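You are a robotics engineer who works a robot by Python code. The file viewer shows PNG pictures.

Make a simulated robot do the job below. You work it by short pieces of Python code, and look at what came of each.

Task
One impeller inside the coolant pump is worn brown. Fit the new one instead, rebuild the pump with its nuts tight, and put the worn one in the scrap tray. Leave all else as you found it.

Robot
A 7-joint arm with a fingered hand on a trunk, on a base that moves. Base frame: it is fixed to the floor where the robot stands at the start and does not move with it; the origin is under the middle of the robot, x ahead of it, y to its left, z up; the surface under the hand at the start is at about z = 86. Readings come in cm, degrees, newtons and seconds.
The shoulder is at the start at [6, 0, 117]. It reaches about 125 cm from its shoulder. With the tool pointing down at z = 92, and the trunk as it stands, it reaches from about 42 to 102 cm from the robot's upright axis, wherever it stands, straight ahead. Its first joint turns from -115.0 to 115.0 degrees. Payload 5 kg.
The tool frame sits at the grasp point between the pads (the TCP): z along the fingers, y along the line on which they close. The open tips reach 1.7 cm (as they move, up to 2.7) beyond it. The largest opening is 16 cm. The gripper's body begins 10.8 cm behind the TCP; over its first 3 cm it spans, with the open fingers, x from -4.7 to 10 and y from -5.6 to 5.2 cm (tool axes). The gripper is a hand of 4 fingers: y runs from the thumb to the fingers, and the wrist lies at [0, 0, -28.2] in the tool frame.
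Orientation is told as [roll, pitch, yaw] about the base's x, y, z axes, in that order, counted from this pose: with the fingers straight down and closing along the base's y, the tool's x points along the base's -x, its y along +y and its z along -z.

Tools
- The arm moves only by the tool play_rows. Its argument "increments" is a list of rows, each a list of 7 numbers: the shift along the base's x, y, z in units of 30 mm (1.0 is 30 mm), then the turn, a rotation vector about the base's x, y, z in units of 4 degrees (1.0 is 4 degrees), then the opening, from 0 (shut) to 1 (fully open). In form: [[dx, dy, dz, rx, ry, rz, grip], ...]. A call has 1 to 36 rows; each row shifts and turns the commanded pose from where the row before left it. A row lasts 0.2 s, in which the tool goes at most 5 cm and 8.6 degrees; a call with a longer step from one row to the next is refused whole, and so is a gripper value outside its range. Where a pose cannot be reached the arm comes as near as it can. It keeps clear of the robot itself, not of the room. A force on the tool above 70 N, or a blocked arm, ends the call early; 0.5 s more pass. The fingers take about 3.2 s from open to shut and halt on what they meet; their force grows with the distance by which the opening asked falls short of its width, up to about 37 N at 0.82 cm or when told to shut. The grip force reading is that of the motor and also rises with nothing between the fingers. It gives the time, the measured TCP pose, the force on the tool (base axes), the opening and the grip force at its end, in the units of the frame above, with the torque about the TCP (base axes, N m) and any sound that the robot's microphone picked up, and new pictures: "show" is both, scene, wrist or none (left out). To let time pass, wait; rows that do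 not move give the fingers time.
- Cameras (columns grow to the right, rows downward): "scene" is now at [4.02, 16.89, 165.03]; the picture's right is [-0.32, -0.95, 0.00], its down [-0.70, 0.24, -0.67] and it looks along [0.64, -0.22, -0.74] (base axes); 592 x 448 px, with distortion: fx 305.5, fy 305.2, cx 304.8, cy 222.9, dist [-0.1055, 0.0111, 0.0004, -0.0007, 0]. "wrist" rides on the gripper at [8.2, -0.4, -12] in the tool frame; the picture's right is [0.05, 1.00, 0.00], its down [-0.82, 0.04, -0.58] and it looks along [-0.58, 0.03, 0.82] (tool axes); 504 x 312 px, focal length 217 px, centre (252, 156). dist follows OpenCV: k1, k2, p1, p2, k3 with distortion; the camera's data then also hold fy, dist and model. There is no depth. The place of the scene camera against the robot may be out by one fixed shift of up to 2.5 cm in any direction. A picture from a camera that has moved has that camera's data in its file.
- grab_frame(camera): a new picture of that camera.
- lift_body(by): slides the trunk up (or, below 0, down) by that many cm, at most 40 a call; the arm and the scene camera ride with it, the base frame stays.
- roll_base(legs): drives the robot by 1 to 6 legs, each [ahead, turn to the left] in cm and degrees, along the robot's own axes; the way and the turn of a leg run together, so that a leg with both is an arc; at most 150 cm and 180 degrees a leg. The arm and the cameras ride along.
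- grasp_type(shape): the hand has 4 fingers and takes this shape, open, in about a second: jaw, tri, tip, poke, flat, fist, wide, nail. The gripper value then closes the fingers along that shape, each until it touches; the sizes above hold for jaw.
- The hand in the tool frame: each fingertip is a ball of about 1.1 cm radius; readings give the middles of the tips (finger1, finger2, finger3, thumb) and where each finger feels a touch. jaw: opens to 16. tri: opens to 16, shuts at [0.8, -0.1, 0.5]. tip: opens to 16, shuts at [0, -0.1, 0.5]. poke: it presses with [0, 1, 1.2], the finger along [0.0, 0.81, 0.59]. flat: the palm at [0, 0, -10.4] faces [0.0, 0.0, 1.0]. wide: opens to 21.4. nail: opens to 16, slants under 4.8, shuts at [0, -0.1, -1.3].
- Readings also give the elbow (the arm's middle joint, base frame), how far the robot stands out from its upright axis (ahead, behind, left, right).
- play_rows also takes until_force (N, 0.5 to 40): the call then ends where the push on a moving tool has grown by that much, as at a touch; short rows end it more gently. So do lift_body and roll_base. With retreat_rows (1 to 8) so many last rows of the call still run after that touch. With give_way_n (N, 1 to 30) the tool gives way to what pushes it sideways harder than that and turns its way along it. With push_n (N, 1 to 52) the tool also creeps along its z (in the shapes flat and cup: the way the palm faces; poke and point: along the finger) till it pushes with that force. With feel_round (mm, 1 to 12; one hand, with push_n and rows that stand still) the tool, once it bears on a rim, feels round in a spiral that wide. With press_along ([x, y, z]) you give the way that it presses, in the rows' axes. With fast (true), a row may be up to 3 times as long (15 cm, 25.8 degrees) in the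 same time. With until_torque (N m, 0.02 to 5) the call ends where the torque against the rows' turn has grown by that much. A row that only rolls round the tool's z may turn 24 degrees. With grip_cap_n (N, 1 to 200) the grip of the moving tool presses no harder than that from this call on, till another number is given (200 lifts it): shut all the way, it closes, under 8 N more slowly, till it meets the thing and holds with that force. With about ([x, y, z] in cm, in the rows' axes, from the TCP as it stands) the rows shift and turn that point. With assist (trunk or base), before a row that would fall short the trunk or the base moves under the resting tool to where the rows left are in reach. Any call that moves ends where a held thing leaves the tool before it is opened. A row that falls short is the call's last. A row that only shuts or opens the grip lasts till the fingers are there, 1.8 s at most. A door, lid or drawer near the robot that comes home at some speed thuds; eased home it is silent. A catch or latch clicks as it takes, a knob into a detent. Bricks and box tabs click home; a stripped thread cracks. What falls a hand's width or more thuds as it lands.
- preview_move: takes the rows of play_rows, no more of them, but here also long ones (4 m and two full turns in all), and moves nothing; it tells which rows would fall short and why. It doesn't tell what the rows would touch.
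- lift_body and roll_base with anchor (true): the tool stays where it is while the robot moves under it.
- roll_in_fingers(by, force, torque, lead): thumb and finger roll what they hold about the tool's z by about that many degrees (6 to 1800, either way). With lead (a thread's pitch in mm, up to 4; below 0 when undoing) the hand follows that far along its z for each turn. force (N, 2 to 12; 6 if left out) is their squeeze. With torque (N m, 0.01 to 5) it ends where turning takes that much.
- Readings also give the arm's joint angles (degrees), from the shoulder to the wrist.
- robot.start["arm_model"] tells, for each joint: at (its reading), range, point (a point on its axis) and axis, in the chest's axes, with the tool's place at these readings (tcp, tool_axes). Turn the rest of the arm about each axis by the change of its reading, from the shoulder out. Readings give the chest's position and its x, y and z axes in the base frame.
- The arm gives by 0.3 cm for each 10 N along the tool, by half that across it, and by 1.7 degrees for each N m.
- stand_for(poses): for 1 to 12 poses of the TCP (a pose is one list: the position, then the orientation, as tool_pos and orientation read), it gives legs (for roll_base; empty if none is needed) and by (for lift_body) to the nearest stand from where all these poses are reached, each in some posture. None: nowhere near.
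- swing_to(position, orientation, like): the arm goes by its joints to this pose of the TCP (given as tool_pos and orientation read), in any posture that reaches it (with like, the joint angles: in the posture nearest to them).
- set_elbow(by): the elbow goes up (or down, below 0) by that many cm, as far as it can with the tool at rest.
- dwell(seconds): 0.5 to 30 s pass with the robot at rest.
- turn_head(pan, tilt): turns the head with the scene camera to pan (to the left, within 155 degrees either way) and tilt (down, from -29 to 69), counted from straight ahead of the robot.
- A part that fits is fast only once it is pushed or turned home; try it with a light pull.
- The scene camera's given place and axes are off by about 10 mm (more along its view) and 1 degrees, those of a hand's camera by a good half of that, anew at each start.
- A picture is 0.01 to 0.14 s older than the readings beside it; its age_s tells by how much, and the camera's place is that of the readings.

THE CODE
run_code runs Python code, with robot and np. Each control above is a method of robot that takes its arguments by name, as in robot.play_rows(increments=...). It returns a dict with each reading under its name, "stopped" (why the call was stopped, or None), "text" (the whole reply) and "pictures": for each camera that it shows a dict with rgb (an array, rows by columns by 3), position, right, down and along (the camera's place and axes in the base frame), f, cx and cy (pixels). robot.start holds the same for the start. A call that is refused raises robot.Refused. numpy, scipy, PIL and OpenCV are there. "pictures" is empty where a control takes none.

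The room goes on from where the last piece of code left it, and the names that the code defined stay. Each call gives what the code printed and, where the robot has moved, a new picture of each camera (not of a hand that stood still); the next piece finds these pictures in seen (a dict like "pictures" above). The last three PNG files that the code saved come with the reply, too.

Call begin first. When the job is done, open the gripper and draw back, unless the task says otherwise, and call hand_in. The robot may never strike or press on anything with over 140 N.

Request:
begin()

```text
The code runs in /workdir/runs/start0.
clock: 0.0
tool_pos: [63.68, -12.83, 115.67]
orientation: [0.0, -0.1, 0.1]
wrist_force: [-0.5, -0.1, -1.2]
moment: [0.02, -0.02, -0.03]
finger_gap: 16.0
grip_force: 0.1
shape: jaw
fingertips: [[3.03, 9.02, 0.78], [0.06, 9.05, 0.69], [-3.09, 8.88, 0.65], [-0.08, -9.19, 0.47]]
joint angles: [29.9, 16.2, 20.7, 105.9, -6.5, 59.1, -96.6]
elbow: [22.24, -7.67, 163.65]
trunk travel left (down, up): [-52.5, 46.5]
robot x, y, heading: [0.02, 0.02, -0.0]
stands out: [69.2, 31.0, 35.0, 35.0]
chest position: [0.06, 0.0, 117.09]
chest axes: [[1.0, 0.0, -0.0001], [0.0, 1.0, 0.0], [0.0001, 0.0, 1.0]]
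head pan, tilt: [-18.9, 47.8]
at 0 s; pictures: scene, wrist
```

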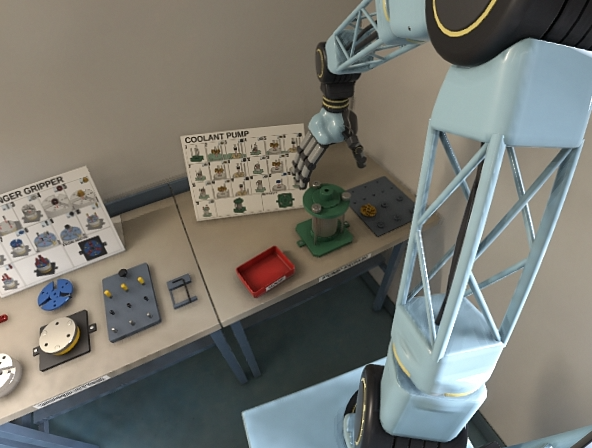

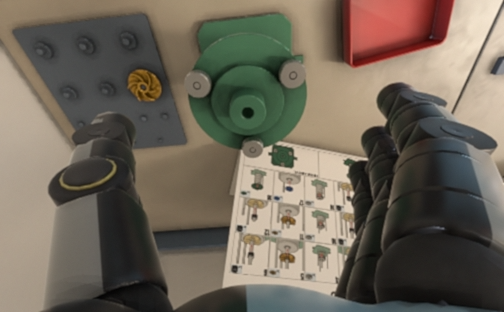

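```python
import cv2, json
from PIL import Image
print(robot.start.keys())
for k,v in robot.start.items():
    if k not in('pictures','text'): print(k, v)
for c,p in robot.start['pictures'].items():
    print(c,{k:v for k,v in p.items() if k!='rgb'})
def save(p,name,s=3,crop=None):
    im=p['rgb'] if isinstance(p,dict) else p
    if crop: im=im[crop[1]:crop[3],crop[0]:crop[2]]
    im=cv2.resize(im,None,fx=s,fy=s,interpolation=cv2.INTER_CUBIC)
    Image.fromarray(im).save(name)
save(robot.start['pictures']['scene'],'a.png',5,(170,110,430,310))
save(robot.start['pictures']['wrist'],'b.png',3)
```

```text
dict_keys(['stopped', 'text', 'clock', 'tool_pos', 'orientation', 'wrist_force', 'moment', 'finger_gap', 'grip_force', 'shape', 'fingertips', 'joint angles', 'elbow', 'trunk travel left (down, up)', 'robot x, y, heading', 'stands out', 'chest position', 'chest axes', 'head pan, tilt', 'pictures', 'arm_model'])
stopped None
clock 0.0
tool_pos [63.68, -12.83, 115.67]
orientation [0.0, -0.1, 0.1]
wrist_force [-0.5, -0.1, -1.2]
moment [0.02, -0.02, -0.03]
finger_gap 16.0
grip_force 0.1
shape jaw
fingertips [[3.03, 9.02, 0.78], [0.06, 9.05, 0.69], [-3.09, 8.88, 0.65], [-0.08, -9.19, 0.47]]
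joint angles [29.9, 16.2, 20.7, 105.9, -6.5, 59.1, -96.6]
elbow [22.24, -7.67, 163.65]
trunk travel left (down, up) [-52.5, 46.5]
robot x, y, heading [0.02, 0.02, -0.0]
stands out [69.2, 31.0, 35.0, 35.0]
chest position [0.06, 0.0, 117.09]
chest axes [[1.0, 0.0, -0.0001], [0.0, 1.0, 0.0], [0.0001, 0.0, 1.0]]
head pan, tilt [-18.9, 47.8]
arm_model {'at': [29.91, 16.19, 20.74, 105.85, -6.52, 59.11, -96.58], 'range': [[-112.0, 112.0], [-18.0, 155.0], [-147.0, 147.0], [2.0, 147.0], [-164.0, 164.0], [-115.0, 115.0], [-172.0, 172.0]], 'point': [[5.99, 0.0, -9.99], [5.99, 0.0, 0.01], [9.61, -2.08, 14.39], [22.18, -7.55, 46.82], [36.89, -9.73, 42.94], [63.61, -12.79, 26.86], [63.61, -12.78, 19.86]], 'axis': [[0.0001, 0.0, -1.0], [0.4987, 0.8668, 0.0], [0.2416, -0.139, 0.9604], [0.1716, 0.9802, 0.0987], [0.8527, -0.0976, -0.5131], [0.1145, 0.9934, 0.0012], [0.0005, 0.0012, -1.0]], 'slides': [False, False, False, False, False, False, False], 'tcp': [63.62, -12.76, -1.31], 'tool_axes': [[-1.0, -0.0001, -0.0005], [-0.0001, 1.0, 0.0012], [0.0005, 0.0012, -1.0]]}
scene {'position': array([  4.02,  16.89, 165.03]), 'right': array([-0.3246, -0.9459,  0.    ]), 'down': array([-0.7007,  0.2404, -0.6717]), 'along': array([ 0.6353, -0.218 , -0.7408]), 'f': 305.5, 'cx': 304.8, 'cy': 222.9, 'fy': 305.2, 'dist': array([-0.1055,  0.0111,  0.0004, -0.0007,  0.    ]), 'model': 'radial', 'age_s': 0.113}
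wrist {'position': array([ 55.45, -13.23, 127.8 ]), 'right': array([-0.0511,  0.9987,  0.0026]), 'down': array([0.8154, 0.0403, 0.5774]), 'along': array([ 0.5766,  0.0317, -0.8164]), 'f': 217.1, 'cx': 252.0, 'cy': 156.0, 'age_s': 0.123}
at 0 s; pictures: a.png, b.png
```

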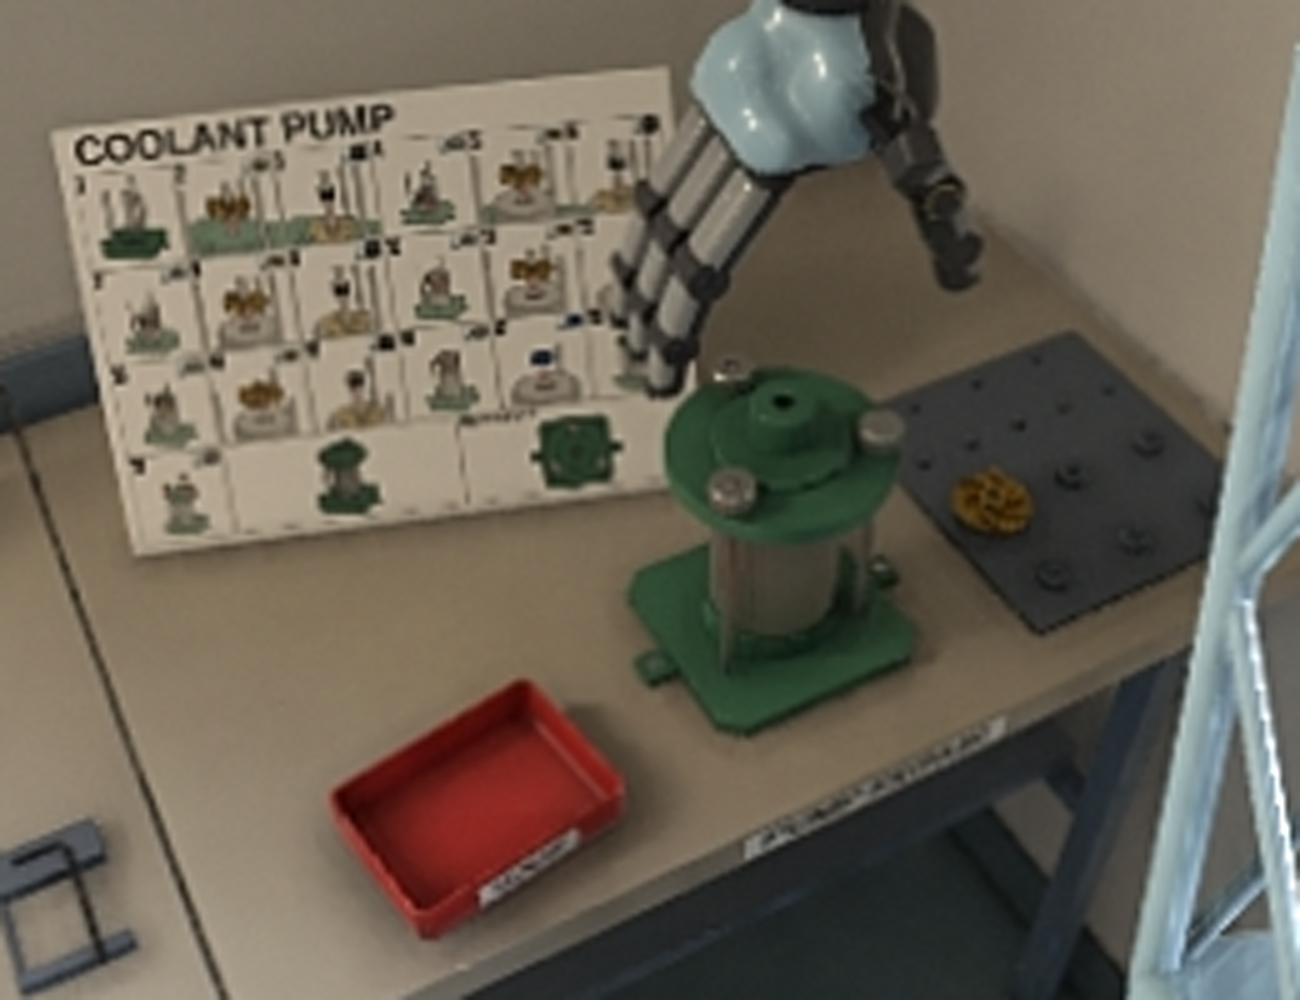

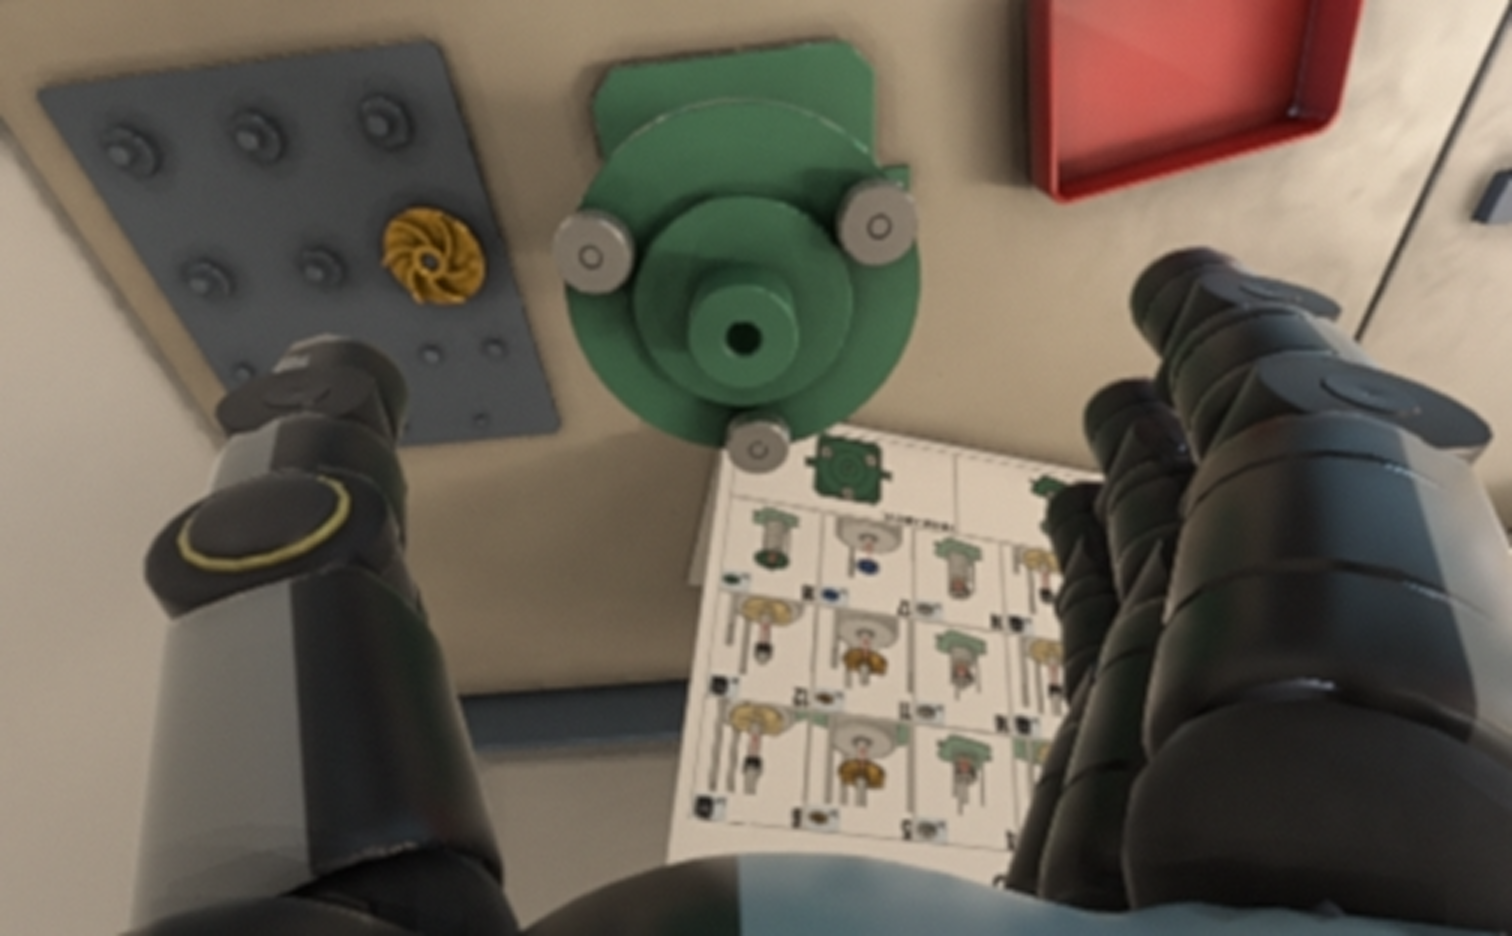

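```python
from scipy.spatial.transform import Rotation as Rot
R0=np.diag([-1.,1,-1])
def Rof(o): return Rot.from_euler('xyz',o,degrees=True).as_matrix()@R0
def oof(R): return Rot.from_matrix(R@R0.T).as_euler('xyz',degrees=True)
def ray(p,u,v):
    fy=p.get('fy',p['f'])
    if 'dist' in p and p['dist'] is not None:
        K=np.array([[p['f'],0,p['cx']],[0,fy,p['cy']],[0,0,1]])
        x,y=cv2.undistortPoints(np.array([[[u,v]]],float),K,np.array(p['dist'],float))[0,0]
    else: x,y=(u-p['cx'])/p['f'],(v-p['cy'])/fy
    d=np.array(p['along'])+x*np.array(p['right'])+y*np.array(p['down'])
    return np.array(p['position'],float),d/np.linalg.norm(d)
def onz(p,u,v,z):
    o,d=ray(p,u,v); return o+d*(z-o[2])/d[2]
def proj(p,X):
    X=np.atleast_2d(X)-np.array(p['position'])
    x=X@p['right']/(X@p['along']); y=X@p['down']/(X@p['along'])
    if 'dist' in p and p['dist'] is not None:
        k1,k2,p1,p2,k3=p['dist']; r2=x*x+y*y; g=1+k1*r2+k2*r2*r2+k3*r2**3
        x,y=x*g+2*p1*x*y+p2*(r2+2*x*x), y*g+p1*(r2+2*y*y)+2*p2*x*y
    return np.stack([p['cx']+p['f']*x,p['cy']+p.get('fy',p['f'])*y],1)
def tri(obs):
    A=np.zeros((3,3));b=np.zeros(3)
    rs=[ray(*o) for o in obs]
    for o,d in rs:
        M=np.eye(3)-np.outer(d,d);A+=M;b+=M@o
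    X=np.linalg.solve(A,b)
    return X,[round(float(np.linalg.norm(np.cross(X-o,d))),2) for o,d in rs]
np.set_printoptions(precision=2,suppress=True)
S=robot.start['pictures']['scene'];W=robot.start['pictures']['wrist']
def sa(x,y): return (S,170+(x+.5)/5-.5,110+(y+.5)/5-.5)
def wa(x,y): return (W,(x+.5)/3-.5,(y+.5)/3-.5)
for n,a,b in [('top hole',(783,402),(744,338)),('nutL',(733,487),(879,226)),('nutR',(884,427),(591,256)),('nutFar',(733,368),(758,449)),('newimp',(993,497),(430,262)),('platecorner',(1040,632),(437,42)),('boardpic',(577,452),(847,470))]:
    print(n,tri([sa(*a),wa(*b)]))
for n,a in [('board BL',(135,555)),('board BR',(690,488)),('tray',(425,935)),('tray',(622,815)),('tray',(335,815))]:
    print(n,onz(*sa(*a),86))
```

```text
top hole (array([ 67.07, -12.46, 103.04]), [0.89, 0.89])
nutL (array([ 62.64,  -7.46, 101.59]), [0.75, 0.75])
nutR (array([ 64.05, -18.19, 102.39]), [1.09, 1.09])
nutFar (array([ 74.52, -11.76,  99.89]), [0.65, 0.65])
newimp (array([ 69.22, -30.93,  87.98]), [1.38, 1.38])
platecorner (array([ 58.03, -28.9 ,  86.19]), [1.16, 1.16])
boardpic (array([86.7 , -3.8 , 83.92]), [0.49, 0.49])
board BL [85.36 29.72 86.  ]
board BR [78.81 -9.86 86.  ]
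tray [49.32 16.65 86.  ]
tray [53.49  3.39 86.  ]
tray [59.12 20.06 86.  ]
at 0 s; pictures: none, as the robot has not moved
```

```python
st={'r':robot.start,'g':1.0}
def brief(r):
    print('pos',r['tool_pos'],'ori',r['orientation'],'F',r['wrist_force'],'M',r.get('moment'),'gap',r['finger_gap'],'gf',r['grip_force'],'stop',r['stopped'],'t',r['clock'])
    extra=[k for k in r if k not in robot.start]
    if extra: print('   ',{k:r[k] for k in extra})
def upd(r,v=True):
    st['r']=r
    if v: brief(r)
    return r
def rows_to(pos,ori=None,g=None,step=3.0,astep=6.0,n=None,fr=None):
    r=st['r']
    p0,o0=(np.array(r['tool_pos']),r['orientation']) if fr is None else fr
    d=np.array(pos,float)-p0
    rv=np.zeros(3) if ori is None else Rot.from_matrix(Rof(ori)@Rof(o0).T).as_rotvec(degrees=True)
    if n is None: n=max(1,int(np.ceil(max(np.linalg.norm(d)/step,np.linalg.norm(rv)/astep))))
    if g is None: g=st['g']
    return [list(map(float,list(d/n/3)+list(rv/n/4)+[g])) for _ in range(n)]
def play(rows,v=True,**kw):
    r=None
    for i in range(0,len(rows),36):
        r=robot.play_rows(increments=rows[i:i+36],**kw)
        st['g']=rows[i:i+36][-1][6]
        upd(r,False)
        if r['stopped']: break
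    if v: brief(r)
    return r
def go(pos,ori=None,g=None,step=3.0,astep=6.0,v=True,**kw):
    return play(rows_to(pos,ori,g,step,astep),v=v,**kw)
def P(): return np.array(st['r']['tool_pos'])
def O(): return np.array(st['r']['orientation'])
def snap(c='wrist'):
    r=robot.grab_frame(camera=c)
    p=r['pictures'][c]; p['tp']=P(); p['to']=O()
    return p
go([63.7,10,116],[0,0,0])
go([72,10,108],[0,-20,0])
w1=snap()
save(w1['rgb'][::-1,::-1].copy(),'a.png',3)
print(st['r']['text'])
```

```text
pos [63.61, 10.2, 115.99] ori [-0.1, 0.0, 0.0] F [0.4, -1.3, -0.4] M [0.02, -0.02, 0.02] gap 16.0 gf 0.0 stop None t 2.1
    {"joints allow a turn about the tool's z of": [260.0, -150.0]}
pos [71.99, 9.64, 107.9] ori [0.3, -19.7, 0.0] F [-0.7, -0.3, 0.1] M [0.01, 0.0, 0.0] gap 16.0 gf 0.0 stop None t 3.4
    {"joints allow a turn about the tool's z of": [310.0, -150.0]}
clock: 3.4
tool_pos: [71.99, 9.64, 107.9]
orientation: [0.3, -19.7, 0.0]
wrist_force: [-0.7, -0.3, 0.1]
moment: [0.01, 0.0, 0.0]
finger_gap: 16.0
grip_force: 0.0
shape: jaw
fingertips: [[2.96, 8.98, 0.57], [0.02, 9.0, 0.59], [-3.03, 8.98, 0.65], [-0.08, -9.19, 0.47]]
joint angles: [7.7, 20.3, 20.6, 113.7, -21.3, 29.2, -62.5]
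elbow: [27.14, -1.46, 162.38]
joints allow a turn about the tool's z of: [310.0, -150.0]
trunk travel left (down, up): [-52.5, 46.5]
robot x, y, heading: [0.02, 0.02, -0.0]
stands out: [76.4, 31.0, 35.0, 35.0]
chest position: [0.02, -0.02, 117.1]
chest axes: [[1.0, 0.0, 0.0003], [0.0, 1.0, 0.0002], [-0.0003, -0.0002, 1.0]]
head pan, tilt: [-18.9, 47.8]
at 3 s; pictures: scene, wrist, a.png
```

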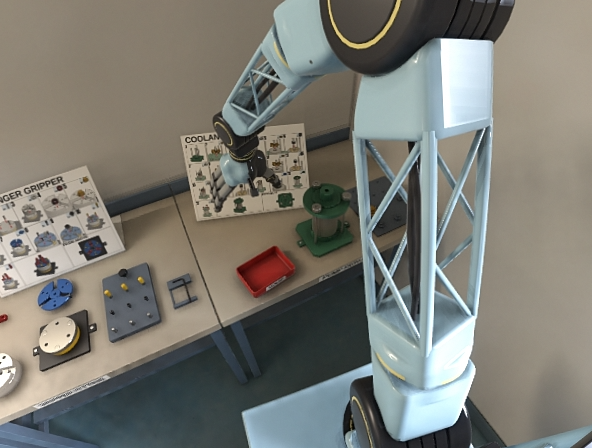

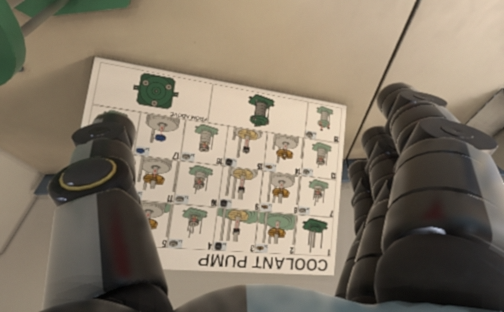

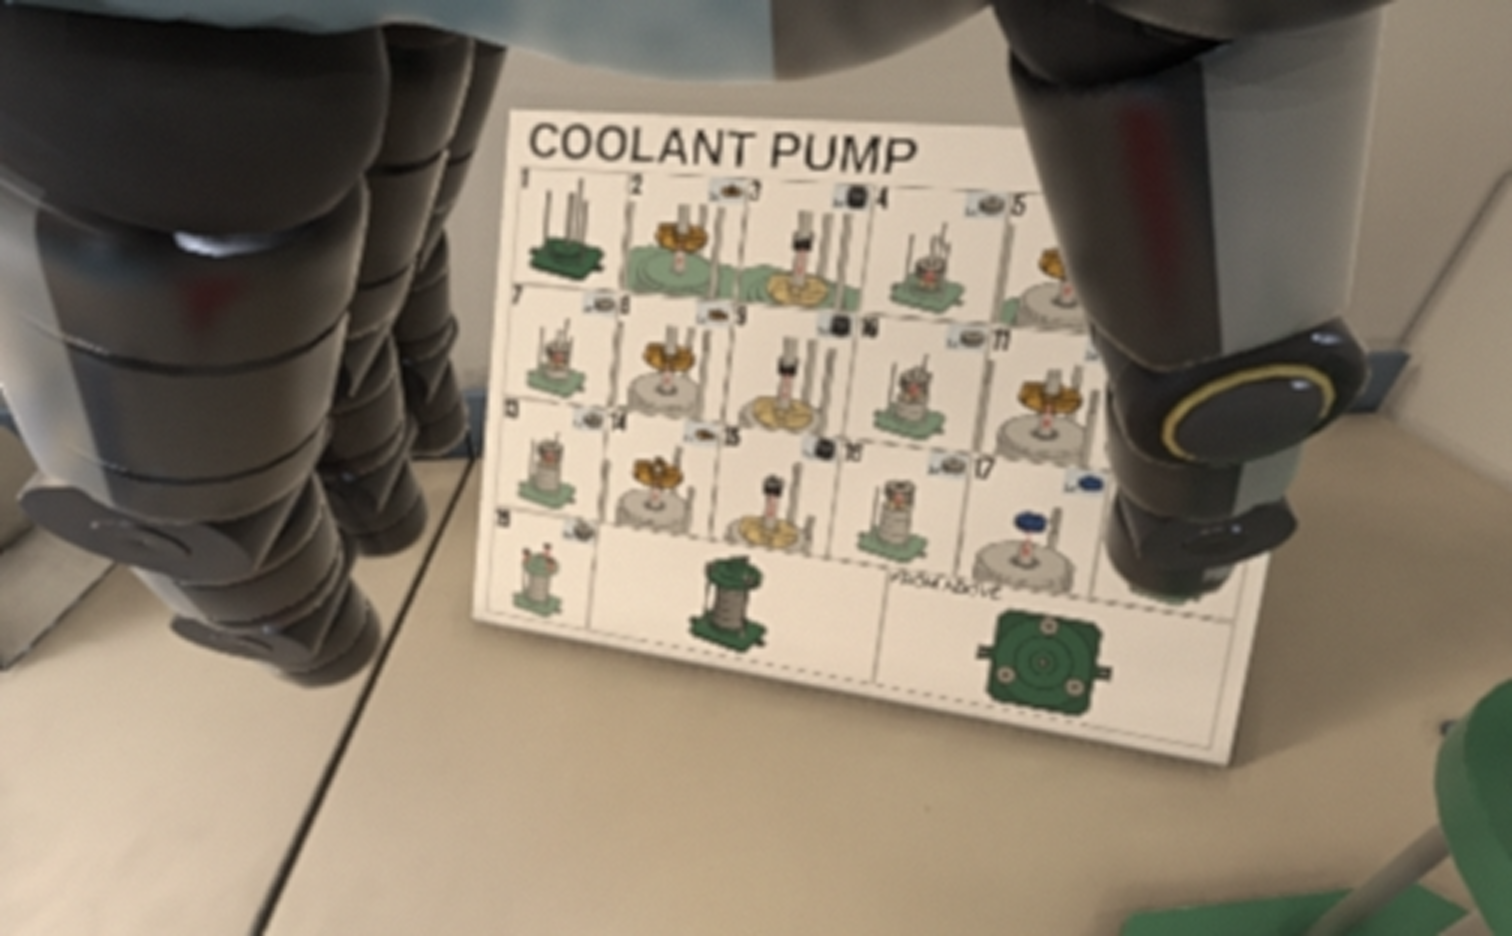

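```python
def fl(p,x,y,s=3): return (p,503-((x+.5)/s-.5),311-((y+.5)/s-.5))
print(tri([wa(847,470),fl(w1,1042,661)]))
print(tri([wa(868,567),fl(w1,1030,521)]))
print(tri([wa(862,772),fl(w1,1058,262)]))
print(onz(*fl(w1,1228,765),86),onz(*fl(w1,474,620),86))
print(tri([sa(55,130),fl(w1,512,112)]))
print(tri([sa(135,555),fl(w1,474,620)]))
```

```text
(array([82.76, -5.11, 88.93]), [0.08, 0.08])
(array([86.31, -3.93, 95.35]), [0.09, 0.09])
(array([ 93.34,  -4.71, 106.18]), [0.25, 0.25])
[ 79.36 -13.95  86.  ] [86.35 27.09 86.  ]
(array([103.03,  26.64, 110.8 ]), [1.22, 1.22])
(array([91.62, 30.71, 79.89]), [0.02, 0.02])
at 3 s; pictures: none, as the robot has not moved
```

```python
B=[]
for i,pos in enumerate([[83,18,102],[81.5,8,102],[80,0,102]]):
    go(pos,[0,-20,-8])
    w=snap();B.append(w)
    save(w['rgb'][::-1,::-1].copy(),'abc'[i]+'.png',4,(90,10,420,312))
```

```text
pos [83.05, 18.2, 102.22] ori [-0.2, -20.2, -7.8] F [0.6, -0.9, 0.0] M [0.0, 0.01, 0.02] gap 16.0 gf 0.1 stop None t 5.1
    {"joints allow a turn about the tool's z of": [280.0, -150.0]}
pos [81.27, 8.14, 101.92] ori [0.0, -19.9, -8.4] F [0.0, 0.7, -0.7] M [0.03, -0.03, 0.0] gap 16.0 gf 0.1 stop None t 6.3
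    {"joints allow a turn about the tool's z of": [290.0, -150.0]}
pos [80.27, 0.04, 101.95] ori [0.3, -20.0, -8.1] F [-1.0, -0.2, -0.3] M [-0.01, -0.02, -0.04] gap 16.0 gf 0.0 stop None t 7.4
    {"joints allow a turn about the tool's z of": [300.0, -140.0]}
at 7 s; pictures: scene, wrist, a.png, b.png, c.png
```

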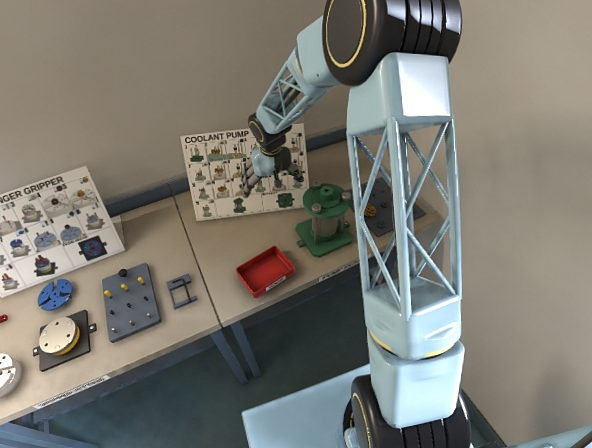

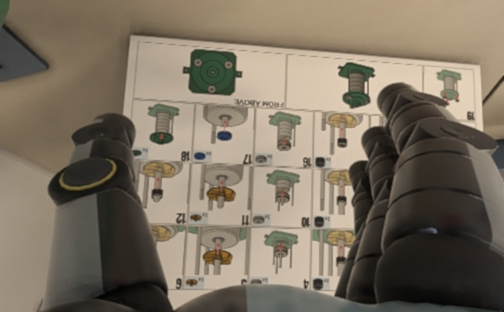

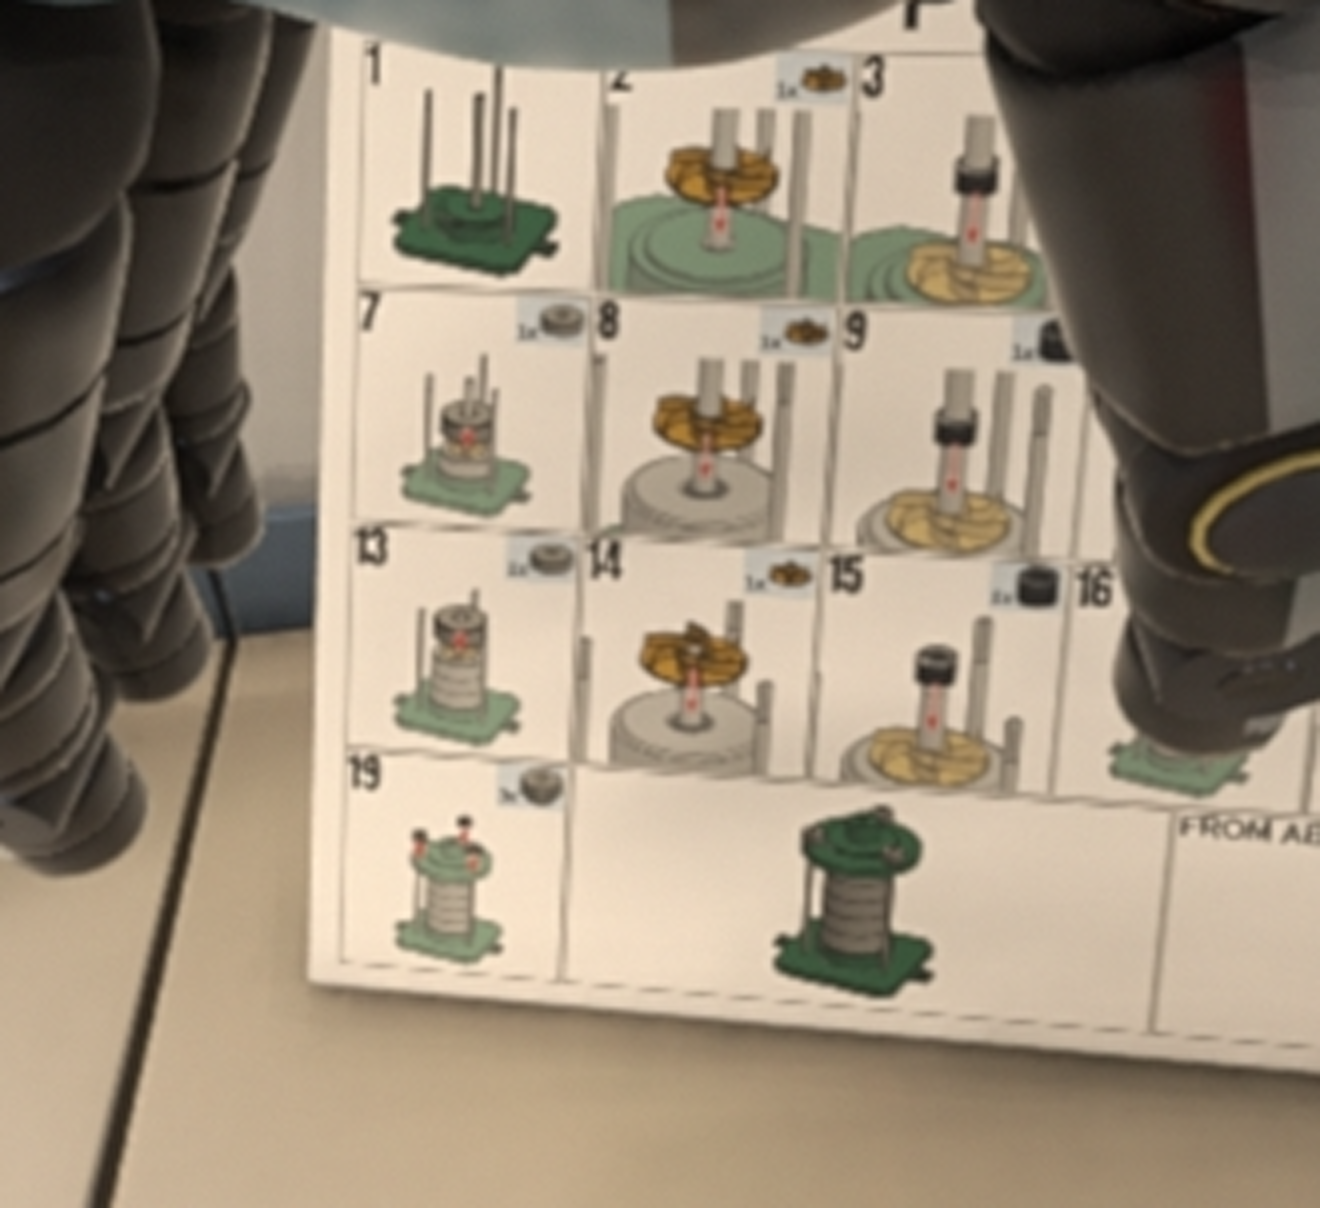

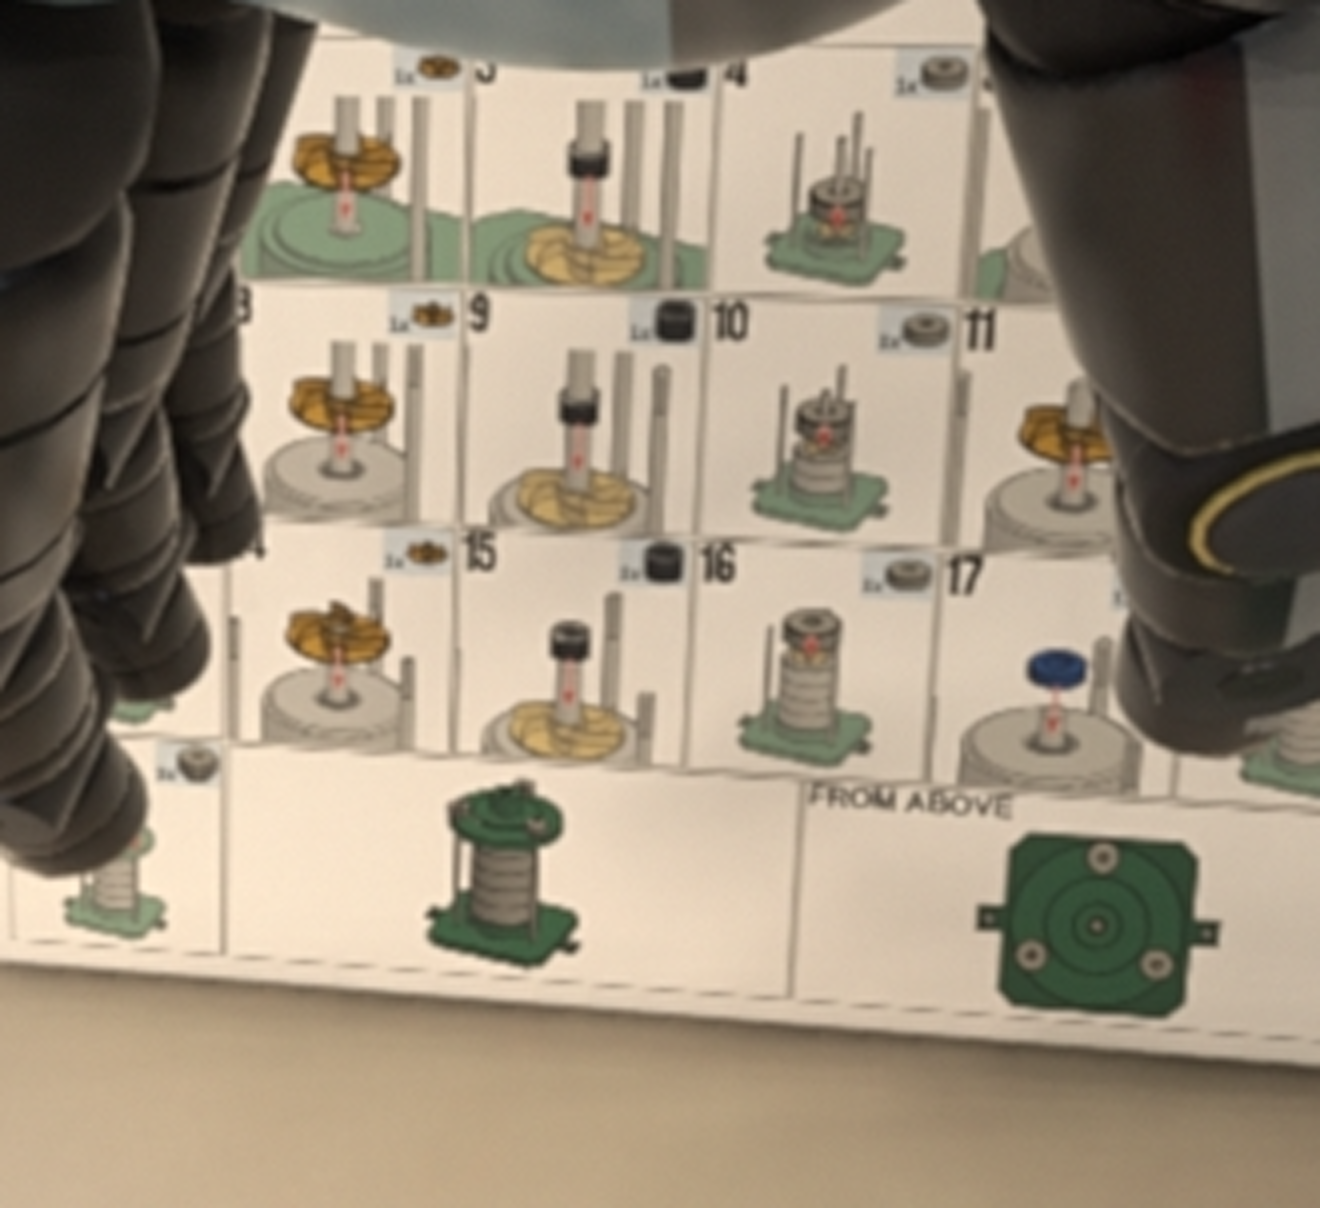

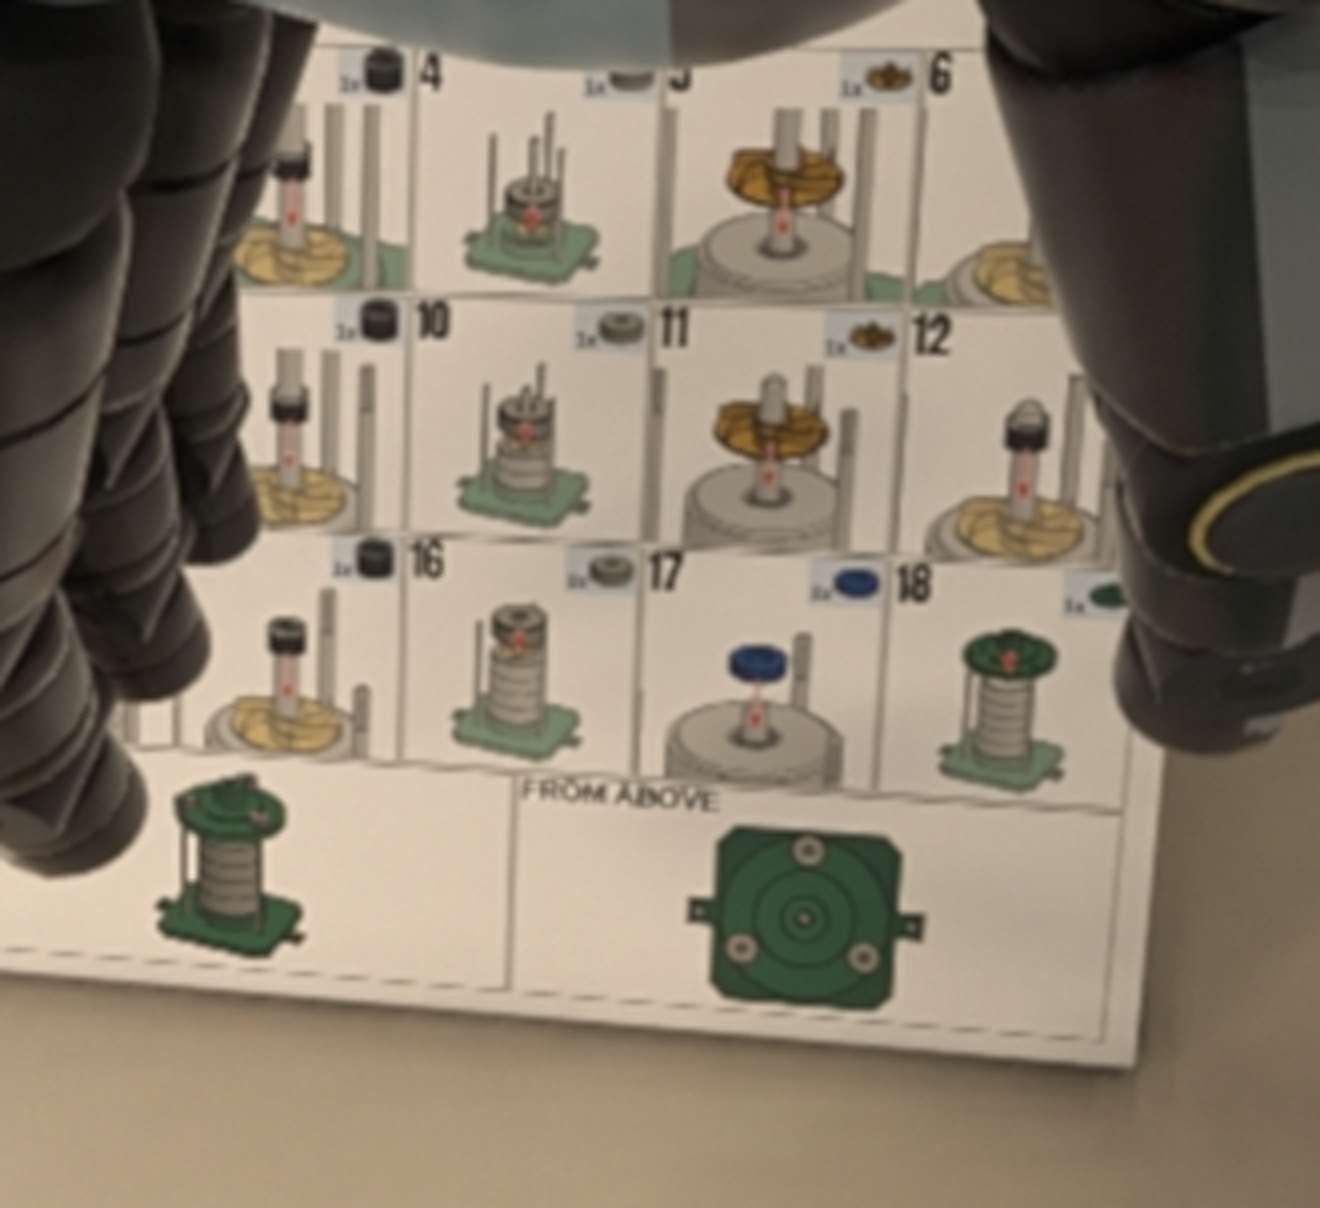

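```python
go([70,5,114],[0,0,0])
V=[]
for pos,ori in [([66,-13,112],[0,0,0]),([68,-22,112],[0,0,0]),([66,-13,112],[0,0,-45]),([66,-13,112],[0,0,-90]),([66,-13,112],[0,0,-135]),([66,-13,112],[0,0,-45]),([66,-13,112],[0,0,45]),([66,-13,112],[0,0,90])]:
    go(pos,ori)
    print(st['r']['joint angles'])
    V.append(snap())
def sheet(ps,name,cols=2,s=1.5):
    ims=[cv2.resize(p['rgb'] if isinstance(p,dict) else p,None,fx=s,fy=s,interpolation=cv2.INTER_CUBIC) for p in ps]
    while len(ims)%cols: ims.append(np.zeros_like(ims[0]))
    Image.fromarray(np.vstack([np.hstack(ims[i:i+cols]) for i in range(0,len(ims),cols)])).save(name)
sheet(V[:4],'a.png',2,2);sheet(V[4:],'b.png',2,2)
```

```text
pos [70.11, 4.72, 113.72] ori [0.0, -0.5, 0.3] F [-0.3, 0.0, 0.8] M [0.0, -0.01, 0.02] gap 16.0 gf 0.1 stop None t 9.1
    {"joints allow a turn about the tool's z of": [310.0, -140.0]}
pos [65.8, -12.91, 112.22] ori [0.0, 0.1, -0.1] F [0.3, 0.0, 0.4] M [-0.03, -0.02, -0.01] gap 16.0 gf 0.1 stop None t 11.0
    {"joints allow a turn about the tool's z of": [330.0, -120.0]}
[31.5, 20.9, 23.8, 104.5, -9.9, 56.8, -93.4]
pos [68.15, -22.13, 112.05] ori [0.0, 0.2, -0.1] F [0.4, 0.5, -0.1] M [-0.01, -0.04, -0.04] gap 16.0 gf 0.0 stop None t 12.3
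    {"joints allow a turn about the tool's z of": [330.0, -110.0]}
[37.2, 25.8, 23.2, 97.4, -11.5, 59.3, -100.0]
pos [65.89, -12.91, 112.09] ori [-0.3, -0.3, -44.9] F [-0.7, 0.9, -0.3] M [-0.05, -0.01, -0.01] gap 16.0 gf 0.1 stop None t 14.3
    {"joints allow a turn about the tool's z of": [280.0, -170.0]}
[24.8, 20.0, 15.7, 104.8, -6.8, 56.0, -51.4]
pos [65.98, -12.85, 112.0] ori [0.2, 0.4, -90.0] F [0.4, 0.3, 0.4] M [-0.04, 0.02, 0.03] gap 16.0 gf 0.0 stop None t 16.3
    {"joints allow a turn about the tool's z of": [240.0, -210.0]}
[18.2, 19.8, 7.2, 104.8, -2.4, 55.5, -10.1]
pos [65.95, -13.03, 111.97] ori [0.2, 0.2, -135.3] F [-0.8, 0.3, -0.2] M [-0.02, -0.01, 0.03] gap 16.0 gf 0.0 stop None t 18.3
    {"joints allow a turn about the tool's z of": [190.0, -260.0]}
[11.0, 19.6, -1.6, 104.8, 0.6, 55.4, 32.4]
pos [65.99, -13.04, 112.0] ori [0.1, 0.0, -44.7] F [-0.8, -0.6, 1.3] M [0.02, -0.01, 0.02] gap 16.0 gf 0.1 stop None t 21.9
    {"joints allow a turn about the tool's z of": [280.0, -170.0]}
[24.0, 20.2, 14.4, 104.7, -6.0, 55.7, -52.3]
pos [66.1, -13.13, 111.97] ori [-0.4, -0.1, 45.2] F [1.1, 0.1, 0.7] M [-0.05, -0.02, 0.02] gap 16.0 gf 0.1 stop None t 25.4
    {"joints allow a turn about the tool's z of": [360.0, -80.0]}
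[39.2, 22.5, 33.7, 104.8, -15.0, 56.6, -134.4]
pos [66.01, -12.93, 111.86] ori [-0.2, -0.3, 89.8] F [-0.5, -0.3, 0.3] M [0.02, -0.03, 0.0] gap 16.0 gf 0.0 stop None t 27.7
    {"joints allow a turn about the tool's z of": [360.0, -30.0]}
[49.5, 26.2, 47.8, 104.9, -22.2, 58.6, -172.6]
at 28 s; pictures: scene, wrist
```

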